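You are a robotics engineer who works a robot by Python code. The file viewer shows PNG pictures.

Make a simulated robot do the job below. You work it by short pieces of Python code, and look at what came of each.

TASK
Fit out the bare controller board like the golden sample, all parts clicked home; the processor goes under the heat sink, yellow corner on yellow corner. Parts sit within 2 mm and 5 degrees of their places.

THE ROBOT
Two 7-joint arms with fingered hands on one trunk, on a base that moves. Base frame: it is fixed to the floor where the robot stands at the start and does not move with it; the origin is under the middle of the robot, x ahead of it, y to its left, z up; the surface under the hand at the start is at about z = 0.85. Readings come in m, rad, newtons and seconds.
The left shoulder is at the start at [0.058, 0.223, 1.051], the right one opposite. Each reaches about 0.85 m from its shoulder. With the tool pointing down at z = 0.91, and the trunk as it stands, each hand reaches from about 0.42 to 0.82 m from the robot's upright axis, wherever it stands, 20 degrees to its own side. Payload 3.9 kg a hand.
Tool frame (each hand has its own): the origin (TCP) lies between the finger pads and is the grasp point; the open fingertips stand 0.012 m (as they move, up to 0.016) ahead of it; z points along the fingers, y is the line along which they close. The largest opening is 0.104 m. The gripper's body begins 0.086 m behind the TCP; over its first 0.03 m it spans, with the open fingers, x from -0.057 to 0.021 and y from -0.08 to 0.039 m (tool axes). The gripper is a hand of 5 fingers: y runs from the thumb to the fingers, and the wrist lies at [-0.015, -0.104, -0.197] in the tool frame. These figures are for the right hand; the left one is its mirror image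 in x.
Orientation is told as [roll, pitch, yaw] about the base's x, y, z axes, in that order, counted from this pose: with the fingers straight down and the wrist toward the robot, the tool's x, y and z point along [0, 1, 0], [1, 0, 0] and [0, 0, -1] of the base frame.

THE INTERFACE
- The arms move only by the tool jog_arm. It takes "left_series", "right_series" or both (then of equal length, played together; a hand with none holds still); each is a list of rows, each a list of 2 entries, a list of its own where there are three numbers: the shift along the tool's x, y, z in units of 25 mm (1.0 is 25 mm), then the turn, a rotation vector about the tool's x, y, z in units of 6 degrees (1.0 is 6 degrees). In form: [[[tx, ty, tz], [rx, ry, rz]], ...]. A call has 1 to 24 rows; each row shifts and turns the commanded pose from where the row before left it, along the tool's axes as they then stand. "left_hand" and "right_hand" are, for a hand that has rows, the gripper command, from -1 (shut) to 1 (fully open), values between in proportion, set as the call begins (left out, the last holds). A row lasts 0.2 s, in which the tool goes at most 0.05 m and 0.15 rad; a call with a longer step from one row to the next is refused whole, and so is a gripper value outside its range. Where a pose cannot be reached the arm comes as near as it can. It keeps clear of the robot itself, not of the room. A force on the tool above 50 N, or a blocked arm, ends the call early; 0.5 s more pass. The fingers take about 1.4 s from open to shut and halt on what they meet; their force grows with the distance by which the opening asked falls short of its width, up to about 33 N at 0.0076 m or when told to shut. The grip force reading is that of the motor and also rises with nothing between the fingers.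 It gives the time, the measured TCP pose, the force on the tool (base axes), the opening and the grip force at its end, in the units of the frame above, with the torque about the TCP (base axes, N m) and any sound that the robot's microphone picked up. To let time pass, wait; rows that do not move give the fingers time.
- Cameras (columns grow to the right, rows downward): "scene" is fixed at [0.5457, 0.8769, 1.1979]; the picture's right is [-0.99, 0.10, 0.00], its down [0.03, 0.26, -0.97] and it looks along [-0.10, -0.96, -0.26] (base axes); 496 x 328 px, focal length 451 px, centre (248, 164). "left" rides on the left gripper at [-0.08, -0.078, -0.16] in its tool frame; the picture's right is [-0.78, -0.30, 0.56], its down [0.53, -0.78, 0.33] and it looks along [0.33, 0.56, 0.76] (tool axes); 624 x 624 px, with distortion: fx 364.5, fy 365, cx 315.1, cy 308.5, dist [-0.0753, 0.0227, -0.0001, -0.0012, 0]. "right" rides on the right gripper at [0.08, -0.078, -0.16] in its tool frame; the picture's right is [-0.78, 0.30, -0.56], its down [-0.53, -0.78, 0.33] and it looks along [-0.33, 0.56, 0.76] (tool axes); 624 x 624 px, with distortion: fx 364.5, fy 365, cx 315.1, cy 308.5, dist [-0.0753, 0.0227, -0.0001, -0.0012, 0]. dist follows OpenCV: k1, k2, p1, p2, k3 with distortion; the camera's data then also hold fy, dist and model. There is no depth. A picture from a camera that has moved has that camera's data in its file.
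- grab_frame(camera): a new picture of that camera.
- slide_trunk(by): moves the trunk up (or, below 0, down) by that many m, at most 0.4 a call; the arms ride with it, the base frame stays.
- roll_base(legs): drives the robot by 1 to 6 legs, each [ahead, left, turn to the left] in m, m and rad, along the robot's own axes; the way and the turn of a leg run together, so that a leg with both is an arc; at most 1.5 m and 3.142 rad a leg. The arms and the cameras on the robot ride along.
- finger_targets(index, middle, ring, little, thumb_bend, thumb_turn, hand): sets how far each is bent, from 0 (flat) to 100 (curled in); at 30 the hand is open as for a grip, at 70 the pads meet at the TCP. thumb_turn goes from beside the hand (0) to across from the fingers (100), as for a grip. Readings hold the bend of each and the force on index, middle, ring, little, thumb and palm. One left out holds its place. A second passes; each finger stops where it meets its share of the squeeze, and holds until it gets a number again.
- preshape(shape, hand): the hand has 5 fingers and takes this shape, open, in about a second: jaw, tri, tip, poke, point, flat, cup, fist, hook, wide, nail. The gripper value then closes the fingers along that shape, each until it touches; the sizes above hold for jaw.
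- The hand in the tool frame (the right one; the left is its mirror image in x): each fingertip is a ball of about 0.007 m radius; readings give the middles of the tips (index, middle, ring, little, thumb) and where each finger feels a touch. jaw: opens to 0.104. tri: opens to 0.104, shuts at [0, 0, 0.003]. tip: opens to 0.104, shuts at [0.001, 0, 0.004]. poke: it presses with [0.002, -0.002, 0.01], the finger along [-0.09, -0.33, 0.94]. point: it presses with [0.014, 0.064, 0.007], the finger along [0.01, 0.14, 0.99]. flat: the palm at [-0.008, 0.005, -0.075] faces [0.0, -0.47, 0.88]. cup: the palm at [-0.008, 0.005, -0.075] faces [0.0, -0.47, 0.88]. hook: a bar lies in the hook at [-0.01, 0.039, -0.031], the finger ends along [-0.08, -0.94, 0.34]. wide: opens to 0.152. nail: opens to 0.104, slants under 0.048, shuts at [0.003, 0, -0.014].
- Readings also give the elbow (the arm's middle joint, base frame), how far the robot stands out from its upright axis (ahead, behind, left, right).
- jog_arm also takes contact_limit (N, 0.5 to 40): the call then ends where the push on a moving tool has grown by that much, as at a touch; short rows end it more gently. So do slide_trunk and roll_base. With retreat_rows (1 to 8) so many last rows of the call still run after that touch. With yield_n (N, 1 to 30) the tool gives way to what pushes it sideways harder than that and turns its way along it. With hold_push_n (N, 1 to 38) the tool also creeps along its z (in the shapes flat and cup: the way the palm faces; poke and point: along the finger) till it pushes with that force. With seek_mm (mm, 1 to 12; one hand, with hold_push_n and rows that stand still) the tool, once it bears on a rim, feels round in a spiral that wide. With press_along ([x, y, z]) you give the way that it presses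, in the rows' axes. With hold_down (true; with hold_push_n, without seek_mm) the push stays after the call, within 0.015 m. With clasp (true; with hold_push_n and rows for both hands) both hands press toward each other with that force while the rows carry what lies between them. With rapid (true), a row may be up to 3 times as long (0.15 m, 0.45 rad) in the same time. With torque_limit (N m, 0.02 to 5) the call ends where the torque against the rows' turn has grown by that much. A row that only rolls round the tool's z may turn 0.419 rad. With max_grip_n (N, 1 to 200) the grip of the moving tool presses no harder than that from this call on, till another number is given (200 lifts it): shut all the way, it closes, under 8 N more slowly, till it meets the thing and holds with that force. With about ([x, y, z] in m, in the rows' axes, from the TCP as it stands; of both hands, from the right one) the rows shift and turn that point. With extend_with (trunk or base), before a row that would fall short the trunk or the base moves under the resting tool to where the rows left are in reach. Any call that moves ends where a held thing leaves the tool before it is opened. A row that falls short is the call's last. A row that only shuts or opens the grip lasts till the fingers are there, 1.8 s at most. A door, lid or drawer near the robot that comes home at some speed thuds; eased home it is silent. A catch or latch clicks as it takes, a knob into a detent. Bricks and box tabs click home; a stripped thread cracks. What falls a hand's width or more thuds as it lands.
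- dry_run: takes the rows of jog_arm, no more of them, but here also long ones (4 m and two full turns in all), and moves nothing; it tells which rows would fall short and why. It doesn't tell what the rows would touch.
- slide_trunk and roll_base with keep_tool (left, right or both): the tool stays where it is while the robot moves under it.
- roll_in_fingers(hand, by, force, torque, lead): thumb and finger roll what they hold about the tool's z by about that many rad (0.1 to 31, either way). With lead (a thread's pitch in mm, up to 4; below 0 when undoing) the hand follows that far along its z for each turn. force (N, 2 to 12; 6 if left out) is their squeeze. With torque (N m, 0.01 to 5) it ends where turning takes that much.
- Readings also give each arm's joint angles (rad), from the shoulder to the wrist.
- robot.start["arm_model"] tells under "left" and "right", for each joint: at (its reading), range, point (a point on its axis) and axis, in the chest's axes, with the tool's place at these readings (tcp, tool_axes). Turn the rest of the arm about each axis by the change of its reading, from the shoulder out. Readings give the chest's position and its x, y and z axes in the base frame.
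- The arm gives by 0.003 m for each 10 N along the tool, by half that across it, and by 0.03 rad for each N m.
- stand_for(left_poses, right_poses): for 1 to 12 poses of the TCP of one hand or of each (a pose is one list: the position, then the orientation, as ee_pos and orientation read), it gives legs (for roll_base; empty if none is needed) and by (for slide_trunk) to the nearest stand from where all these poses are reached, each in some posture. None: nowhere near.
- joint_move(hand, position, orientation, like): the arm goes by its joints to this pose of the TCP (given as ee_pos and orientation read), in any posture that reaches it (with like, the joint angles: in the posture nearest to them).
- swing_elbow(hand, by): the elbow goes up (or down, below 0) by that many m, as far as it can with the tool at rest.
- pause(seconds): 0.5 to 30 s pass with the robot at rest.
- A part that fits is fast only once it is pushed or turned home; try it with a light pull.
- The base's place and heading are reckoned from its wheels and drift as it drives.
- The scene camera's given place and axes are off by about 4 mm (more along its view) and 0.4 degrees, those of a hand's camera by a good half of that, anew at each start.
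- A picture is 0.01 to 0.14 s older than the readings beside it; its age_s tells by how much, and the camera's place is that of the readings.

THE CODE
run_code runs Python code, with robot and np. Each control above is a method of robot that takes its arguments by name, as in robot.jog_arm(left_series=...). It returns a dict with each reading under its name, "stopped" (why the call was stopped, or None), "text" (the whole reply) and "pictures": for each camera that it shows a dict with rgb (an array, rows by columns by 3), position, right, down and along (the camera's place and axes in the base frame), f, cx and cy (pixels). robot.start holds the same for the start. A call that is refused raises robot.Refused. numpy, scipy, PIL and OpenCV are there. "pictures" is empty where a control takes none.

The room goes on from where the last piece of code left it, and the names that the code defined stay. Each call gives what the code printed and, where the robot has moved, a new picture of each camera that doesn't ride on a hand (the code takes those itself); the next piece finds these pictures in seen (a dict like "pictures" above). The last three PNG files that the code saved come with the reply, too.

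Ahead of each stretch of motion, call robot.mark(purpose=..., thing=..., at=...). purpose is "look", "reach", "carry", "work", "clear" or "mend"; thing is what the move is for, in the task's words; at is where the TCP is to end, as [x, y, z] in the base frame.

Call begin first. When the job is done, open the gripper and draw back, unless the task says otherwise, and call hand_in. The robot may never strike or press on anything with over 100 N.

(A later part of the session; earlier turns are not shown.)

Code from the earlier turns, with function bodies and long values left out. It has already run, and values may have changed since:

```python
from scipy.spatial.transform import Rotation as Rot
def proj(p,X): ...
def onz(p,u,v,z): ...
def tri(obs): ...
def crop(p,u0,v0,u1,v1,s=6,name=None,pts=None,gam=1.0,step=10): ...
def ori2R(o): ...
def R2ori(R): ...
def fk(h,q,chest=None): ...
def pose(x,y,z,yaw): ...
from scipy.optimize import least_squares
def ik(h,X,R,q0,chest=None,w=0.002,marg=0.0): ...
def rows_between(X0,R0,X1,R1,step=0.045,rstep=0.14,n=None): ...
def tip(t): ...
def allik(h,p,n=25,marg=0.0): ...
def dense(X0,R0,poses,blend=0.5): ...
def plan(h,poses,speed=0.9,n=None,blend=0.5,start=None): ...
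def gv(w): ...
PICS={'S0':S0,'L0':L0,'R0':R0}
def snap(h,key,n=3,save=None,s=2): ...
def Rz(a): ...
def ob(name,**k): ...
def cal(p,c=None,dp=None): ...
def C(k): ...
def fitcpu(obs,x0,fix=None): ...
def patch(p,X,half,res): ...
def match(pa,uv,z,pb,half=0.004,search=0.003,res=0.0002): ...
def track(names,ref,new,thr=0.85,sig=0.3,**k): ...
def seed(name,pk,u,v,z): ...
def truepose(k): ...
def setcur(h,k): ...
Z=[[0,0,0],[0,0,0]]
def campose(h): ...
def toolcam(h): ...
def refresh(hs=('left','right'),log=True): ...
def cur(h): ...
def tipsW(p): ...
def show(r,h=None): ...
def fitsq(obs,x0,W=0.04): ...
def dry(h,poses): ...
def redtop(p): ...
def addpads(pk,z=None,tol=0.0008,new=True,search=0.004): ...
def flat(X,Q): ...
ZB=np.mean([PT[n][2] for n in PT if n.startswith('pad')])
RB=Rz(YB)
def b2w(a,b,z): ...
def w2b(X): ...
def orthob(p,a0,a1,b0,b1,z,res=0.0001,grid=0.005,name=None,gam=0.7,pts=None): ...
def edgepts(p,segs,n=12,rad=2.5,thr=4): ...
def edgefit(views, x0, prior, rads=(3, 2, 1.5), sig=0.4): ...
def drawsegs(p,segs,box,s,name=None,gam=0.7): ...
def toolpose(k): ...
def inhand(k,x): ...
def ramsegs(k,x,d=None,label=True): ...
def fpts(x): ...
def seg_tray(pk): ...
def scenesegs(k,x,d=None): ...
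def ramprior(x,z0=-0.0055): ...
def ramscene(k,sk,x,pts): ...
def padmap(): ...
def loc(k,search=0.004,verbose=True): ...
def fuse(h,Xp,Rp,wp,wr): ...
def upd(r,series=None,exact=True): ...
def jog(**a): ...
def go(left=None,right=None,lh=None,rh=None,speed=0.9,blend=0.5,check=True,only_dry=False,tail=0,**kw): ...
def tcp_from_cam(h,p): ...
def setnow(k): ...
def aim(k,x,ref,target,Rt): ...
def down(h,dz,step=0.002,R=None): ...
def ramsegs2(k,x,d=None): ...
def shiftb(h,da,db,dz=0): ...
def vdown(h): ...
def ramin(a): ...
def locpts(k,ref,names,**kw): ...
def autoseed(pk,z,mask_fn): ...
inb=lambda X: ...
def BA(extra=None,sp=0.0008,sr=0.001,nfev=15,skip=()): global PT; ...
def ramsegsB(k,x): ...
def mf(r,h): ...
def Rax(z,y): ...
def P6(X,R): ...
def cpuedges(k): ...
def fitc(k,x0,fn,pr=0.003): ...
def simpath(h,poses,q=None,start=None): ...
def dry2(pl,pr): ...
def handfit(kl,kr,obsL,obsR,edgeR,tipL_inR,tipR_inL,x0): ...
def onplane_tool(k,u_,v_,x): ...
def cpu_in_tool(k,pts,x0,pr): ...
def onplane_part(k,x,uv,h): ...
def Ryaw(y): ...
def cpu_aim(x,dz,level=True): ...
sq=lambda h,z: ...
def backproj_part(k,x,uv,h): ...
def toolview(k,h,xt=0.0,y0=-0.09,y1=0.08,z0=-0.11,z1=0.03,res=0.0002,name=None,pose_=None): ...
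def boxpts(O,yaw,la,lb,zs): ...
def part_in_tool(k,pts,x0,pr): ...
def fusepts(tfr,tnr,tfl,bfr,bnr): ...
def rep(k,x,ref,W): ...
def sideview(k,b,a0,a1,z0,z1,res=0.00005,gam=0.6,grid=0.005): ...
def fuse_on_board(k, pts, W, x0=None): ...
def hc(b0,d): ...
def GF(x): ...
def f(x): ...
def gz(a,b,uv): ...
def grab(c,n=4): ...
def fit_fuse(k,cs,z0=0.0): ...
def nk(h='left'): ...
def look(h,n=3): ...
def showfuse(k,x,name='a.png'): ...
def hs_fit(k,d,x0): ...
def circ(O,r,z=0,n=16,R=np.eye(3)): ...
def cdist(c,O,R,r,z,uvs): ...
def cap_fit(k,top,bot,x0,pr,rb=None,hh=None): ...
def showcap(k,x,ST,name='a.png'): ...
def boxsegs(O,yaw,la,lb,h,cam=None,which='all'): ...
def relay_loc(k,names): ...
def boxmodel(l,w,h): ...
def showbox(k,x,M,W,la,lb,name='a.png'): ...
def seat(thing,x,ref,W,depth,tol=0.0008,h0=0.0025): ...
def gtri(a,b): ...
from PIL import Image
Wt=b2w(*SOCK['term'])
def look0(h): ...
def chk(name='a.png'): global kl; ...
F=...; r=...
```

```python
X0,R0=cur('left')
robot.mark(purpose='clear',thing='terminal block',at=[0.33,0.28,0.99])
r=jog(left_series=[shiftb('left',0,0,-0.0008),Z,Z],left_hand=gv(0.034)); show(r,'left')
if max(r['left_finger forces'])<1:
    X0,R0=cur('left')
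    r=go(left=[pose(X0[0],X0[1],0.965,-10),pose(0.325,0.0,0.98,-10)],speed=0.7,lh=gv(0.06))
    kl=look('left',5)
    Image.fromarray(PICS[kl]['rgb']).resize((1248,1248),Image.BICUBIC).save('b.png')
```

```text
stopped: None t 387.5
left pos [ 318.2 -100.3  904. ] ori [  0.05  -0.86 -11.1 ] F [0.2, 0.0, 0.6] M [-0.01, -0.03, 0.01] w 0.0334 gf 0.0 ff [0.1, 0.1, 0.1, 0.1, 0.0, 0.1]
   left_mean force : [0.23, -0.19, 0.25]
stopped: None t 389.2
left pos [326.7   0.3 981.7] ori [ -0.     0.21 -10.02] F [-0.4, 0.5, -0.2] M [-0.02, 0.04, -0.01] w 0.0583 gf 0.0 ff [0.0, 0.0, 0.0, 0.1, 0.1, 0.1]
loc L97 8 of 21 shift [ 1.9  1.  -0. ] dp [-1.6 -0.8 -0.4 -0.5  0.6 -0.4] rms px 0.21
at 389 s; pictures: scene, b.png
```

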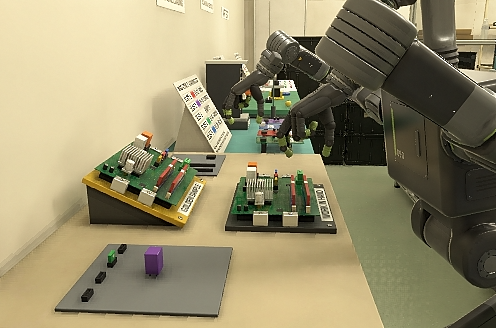

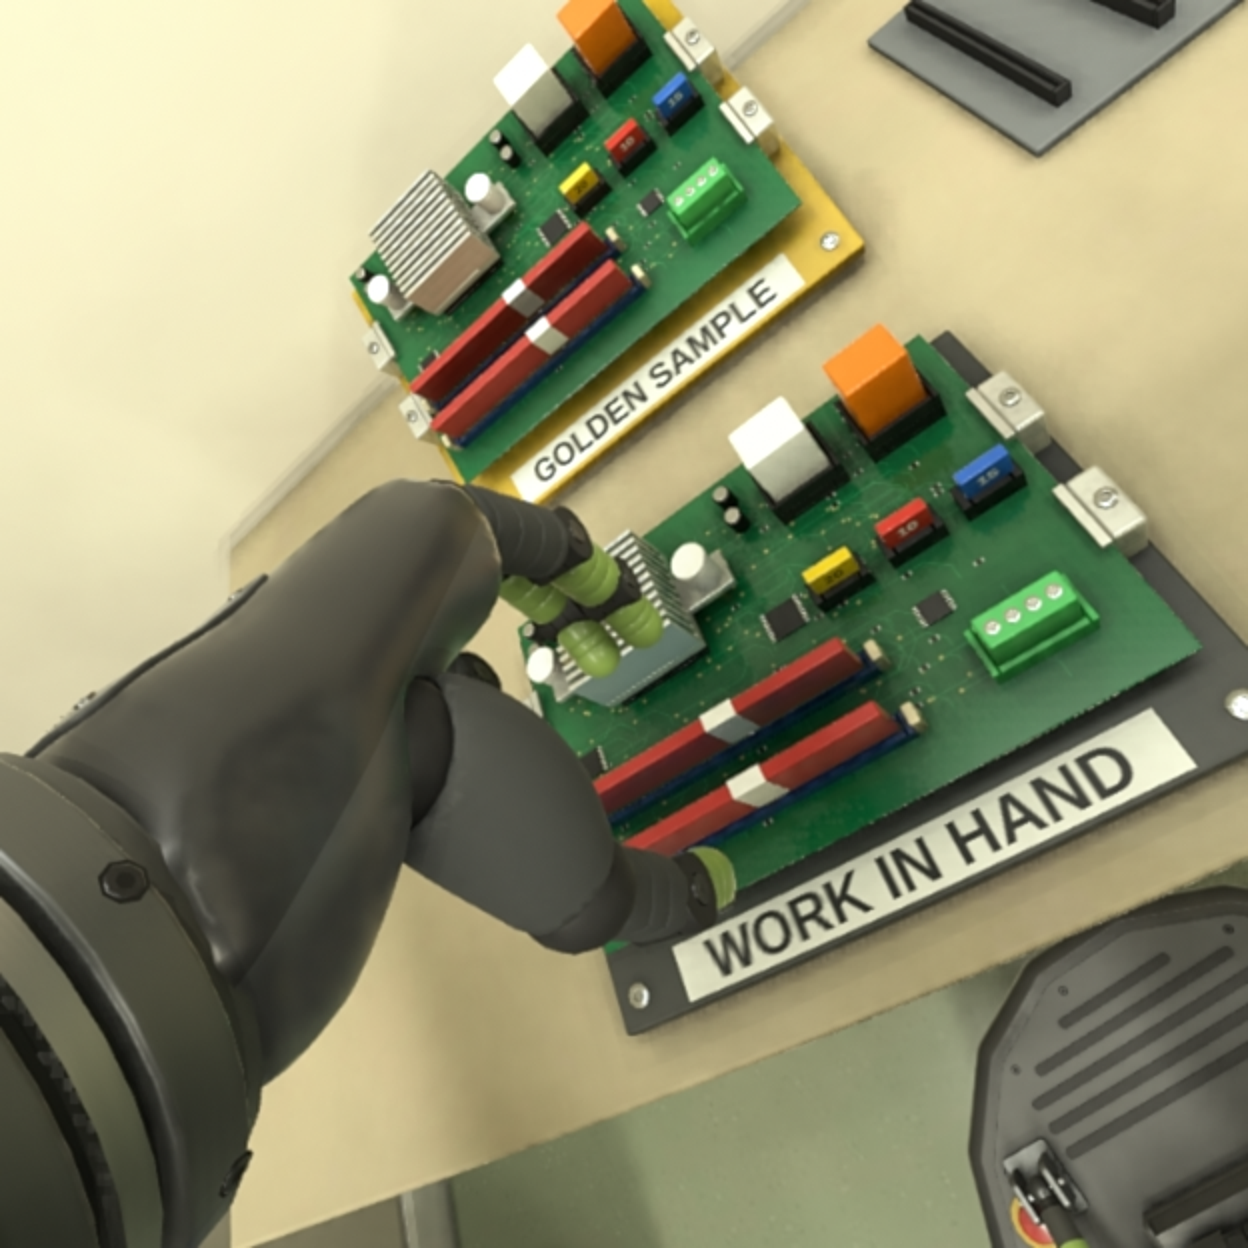

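```python
k97=kl
crop(C(kl),470,270,560,350,12,'a.png',gam=0.8,step=5,pts=boxpts(Wt,-10,0.019,0.0374,[0])+boxpts(Wt,-10,0.0117,0.0294,[0.0152]))
crop(C(kl),240,150,610,480,4,'b.png',gam=0.85,step=50)
crop(C(kl),165,0,420,250,5,'c.png',gam=0.85,step=50)
```

```text
at 389 s; pictures: a.png, b.png, c.png
```

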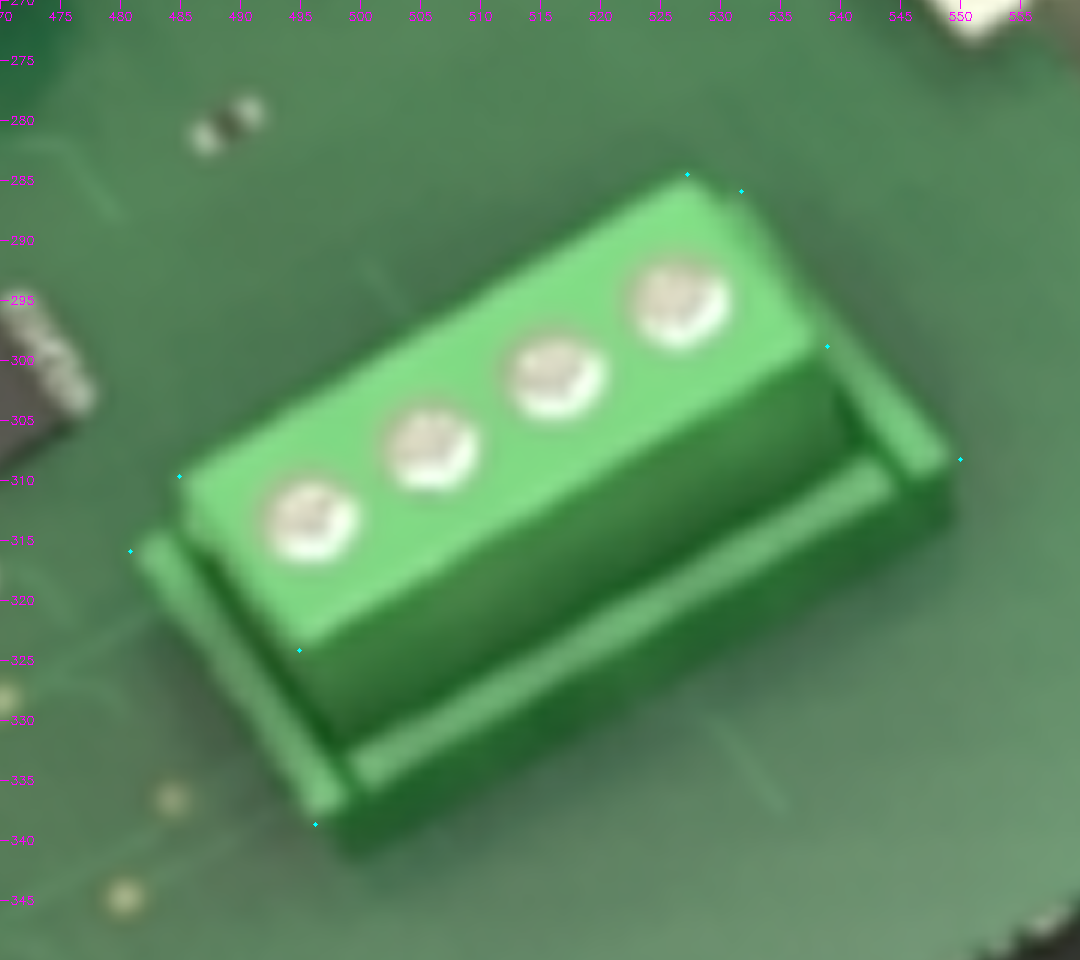

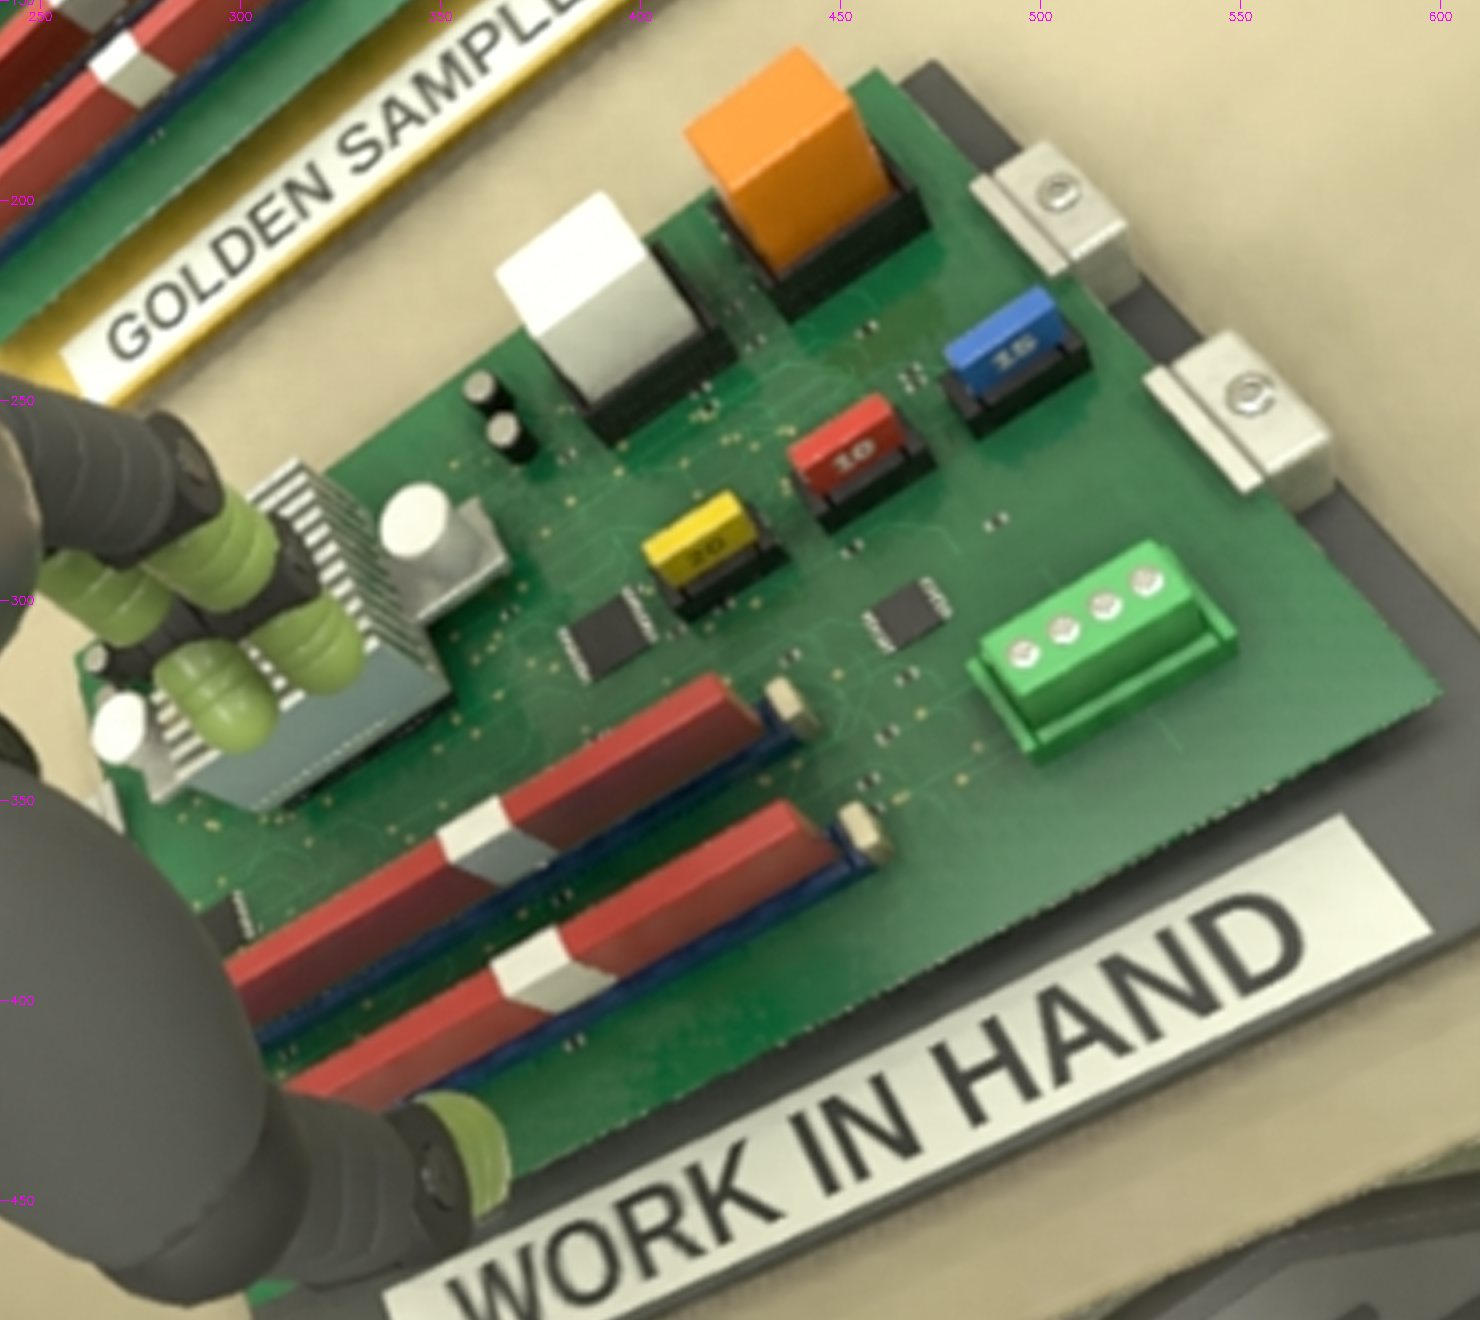

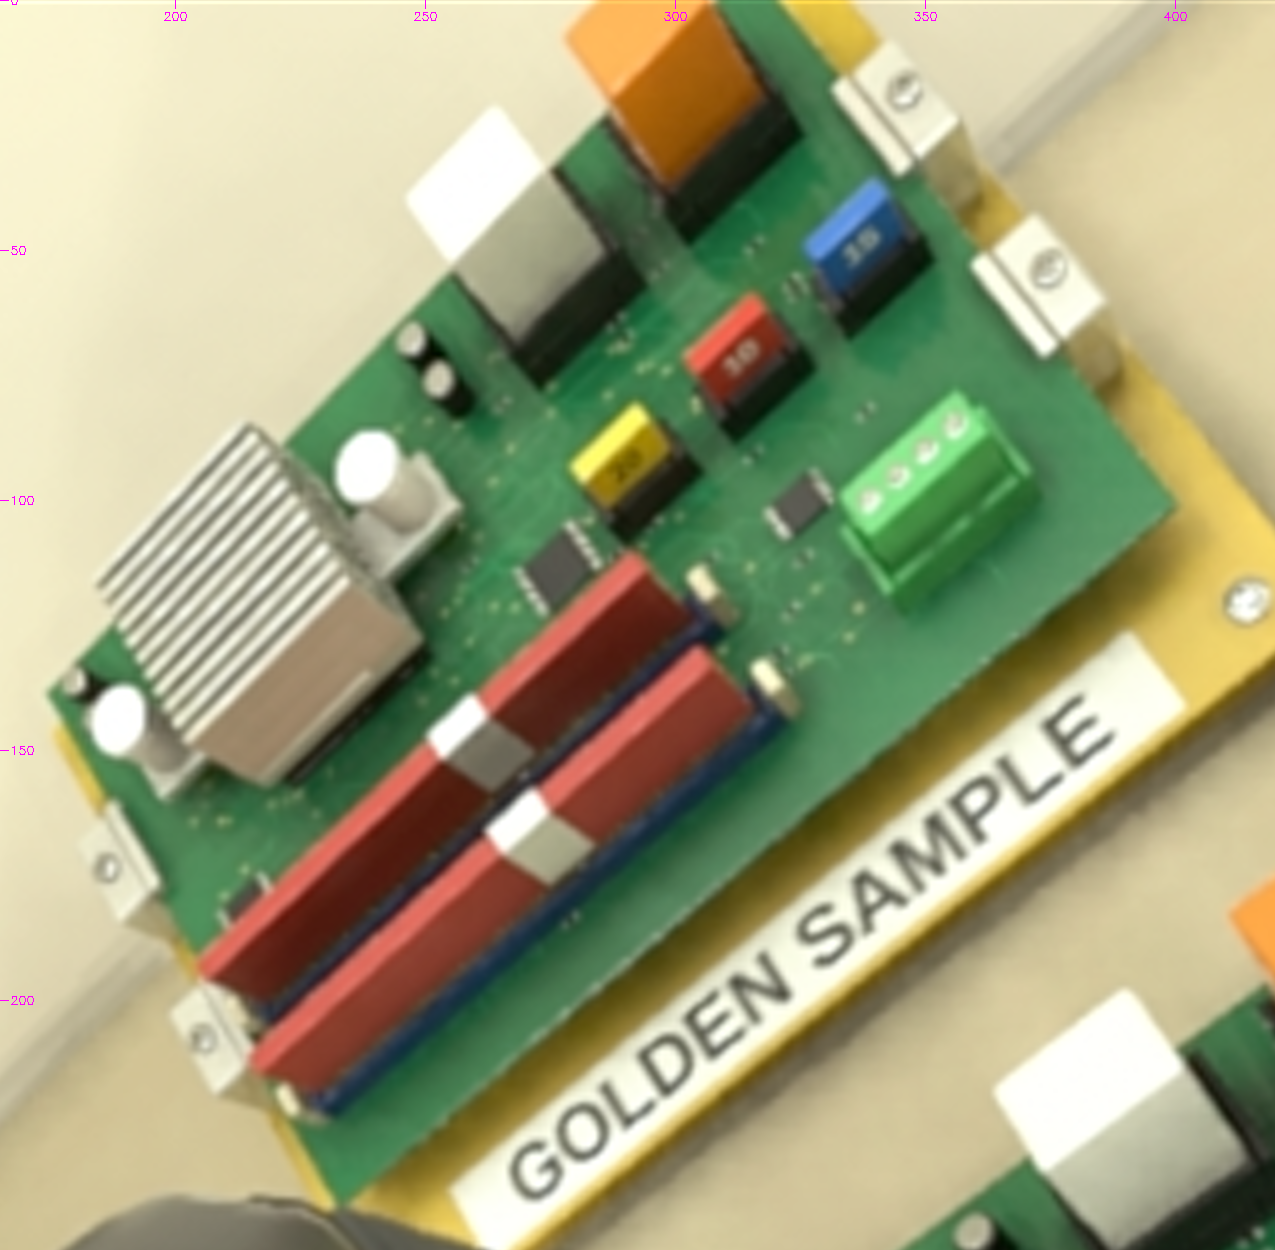

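```python
robot.mark(purpose='clear',thing='terminal block',at=[0.36,0.22,1.0])
r=go(left=[pose(0.36,0.22,1.0,-10)],speed=0.8)
kl=look('left',5)
Image.fromarray(PICS[kl]['rgb']).resize((1248,1248),Image.BICUBIC).save('b.png')
p=grab('scene',5)
Image.fromarray(p['rgb'][110:328,40:360]).resize((1600,1090),Image.BICUBIC).save('c.png')
```

```text
stopped: None t 391.1
left pos [ 360.9  220.7 1000.2] ori [ -0.1   -0.04 -10.02] F [0.7, 0.0, -0.5] M [-0.03, -0.01, -0.03] w 0.0583 gf 0.1 ff [0.0, 0.0, 0.0, 0.0, 0.0, 0.0]
loc L98 8 of 8 shift [0.6 0.  0. ] dp [-0.5  0.   0.1  0.   0.3 -0.3] rms px 0.14
at 391 s; pictures: scene, b.png, c.png
```

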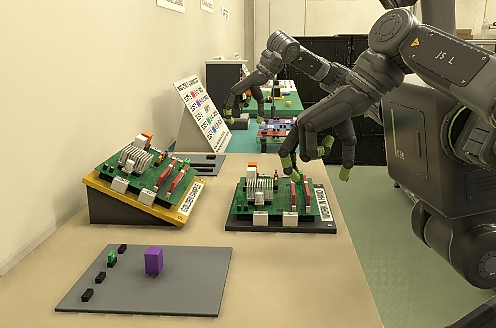

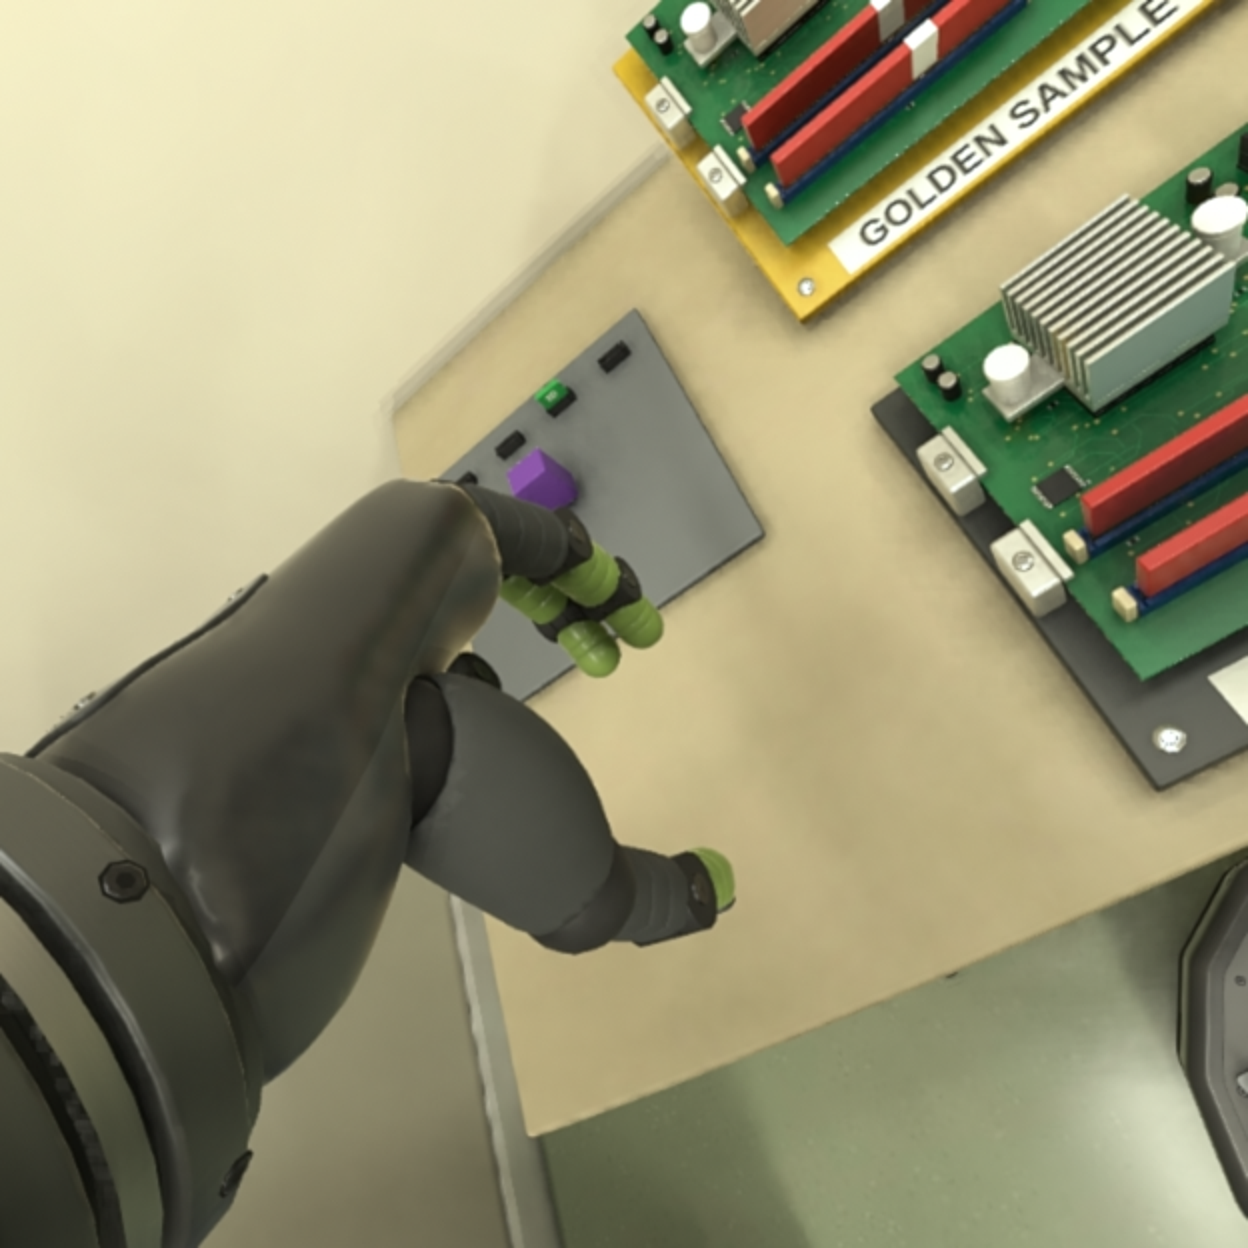

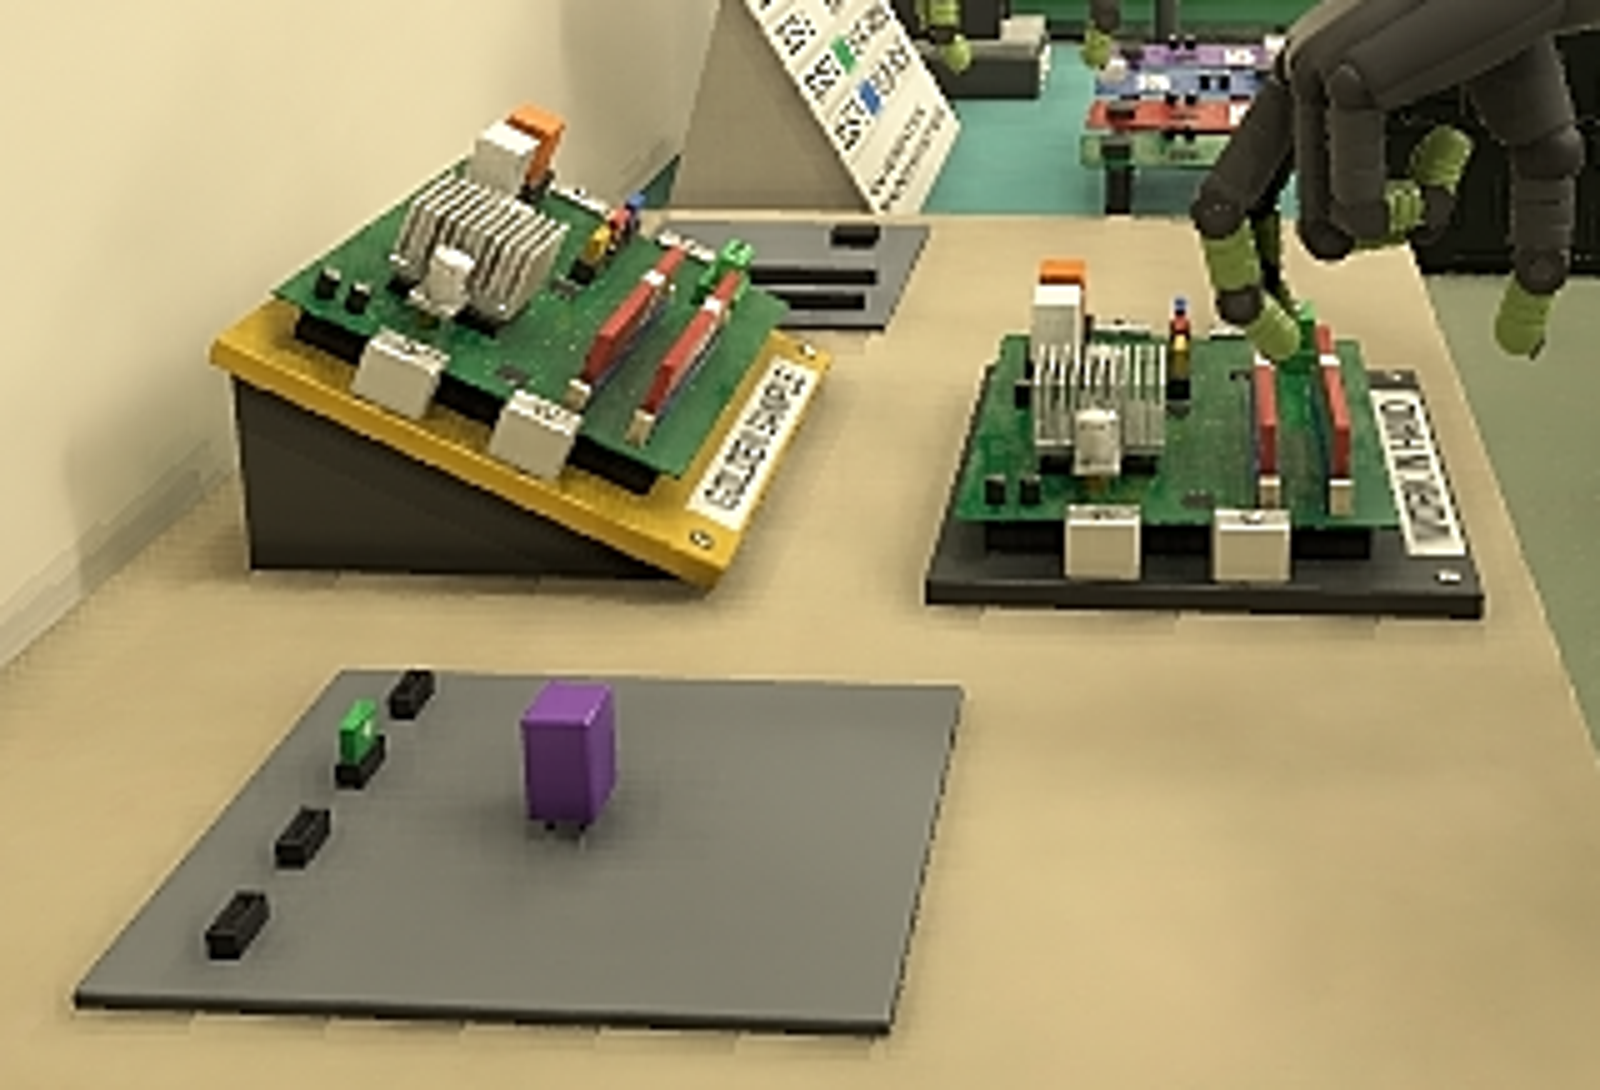

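```python
cb=lambda x,y:(240+x/4,150+y/4); cc=lambda x,y:(165+x/5,y/5)
pairs=[((1443,692),(1177,508)),((75,655),(47,692)),((995,521),(865,411)),((574,1043),(570,920)),((962,778),(846,637)),((866,329),(754,246)),((566,457),(501,404)),((212,825),(224,821)),((249,1302),(338,1208))]
cam=C(k97)
Xw=np.array([onz(cam,*cb(*a),ZB) for a,b in pairs]); uv=np.array([cc(*b) for a,b in pairs]); c0=Xw.mean(0)
T=lambda x,X:(np.array(X)-c0)@Rot.from_rotvec(x[3:]).as_matrix().T+c0+x[:3]
x0=np.r_[RB@np.array([0.23,0,0.03]),RB@np.array([0,-0.45,0])]
s=least_squares(lambda x:(proj(cam,T(x,Xw))-uv).ravel(),x0); print('rms px',np.sqrt(np.mean(s.fun**2)).round(2),np.round(s.x,3))
feat={'cap right':((415,520),(368,467)),'cap left':((119,728),(118,720)),'RAM far, right end':((718,674),(634,552)),'RAM near, right end':((786,799),(700,646)),
'RAM far band':((470,831),(460,726)),'RAM near band':((530,955),(517,820)),'white relay':((497,277),(406,199)),'white relay 2':((604,191),(498,105)),'orange relay':((684,131),(565,38)),
'yellow fuse':((729,491),(638,402)),'red fuse':((881,394),(756,293)),'blue fuse':((1040,287),(877,179)),'terminal L':((1024,653),(869,500)),'terminal R':((1146,580),(956,424)),'heat sink':((296,458),(249,421))}
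for n,(a,b) in feat.items():
    f=lambda X:np.r_[proj(cam,X[None])[0]-cb(*a),proj(cam,T(s.x,X[None]))[0]-cc(*b)]
    q=least_squares(f,onz(cam,*cb(*a),0.91),x_scale=0.001)
    print(f'{n:22s}',np.round(np.array(w2b(q.x))*1000,1),'misfit px',np.round(np.abs(q.fun).max(),2))
```

```text
rms px 0.26 [ 0.265 -0.046  0.042 -0.077 -0.434  0.   ]
cap right              [ 32.1   7.6 912.6] misfit px 0.17
cap left               [ 31.5  89.8 913.4] misfit px 0.11
RAM far, right end     [-36.  -30.7 919.9] misfit px 0.43
RAM near, right end    [-59.1 -30.  915.4] misfit px 0.1
RAM far band           [-36.5  20.7 918.3] misfit px 0.72
RAM near band          [-60.2  21.4 914. ] misfit px 0.14
white relay            [ 48.6 -34.6 938.5] misfit px 0.03
white relay 2          [ 63.5 -59.5 924. ] misfit px 0.22
orange relay           [ 69.6 -78.5 917.6] misfit px 0.02
yellow fuse            [  1.8 -47.4 904.7] misfit px 0.09
red fuse               [  1.1 -79.1 905.2] misfit px 0.12
blue fuse              [   2.4 -111.   903.7] misfit px 0.07
terminal L             [-55.6 -72.9 909.2] misfit px 0.05
terminal R             [-54.8 -94.  907.8] misfit px 0.39
heat sink              [ 58.8  23.6 919.2] misfit px 0.7
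at 391 s; pictures: none, as the robot has not moved
```

Request:
hand_in()

```text
Handed in.
```

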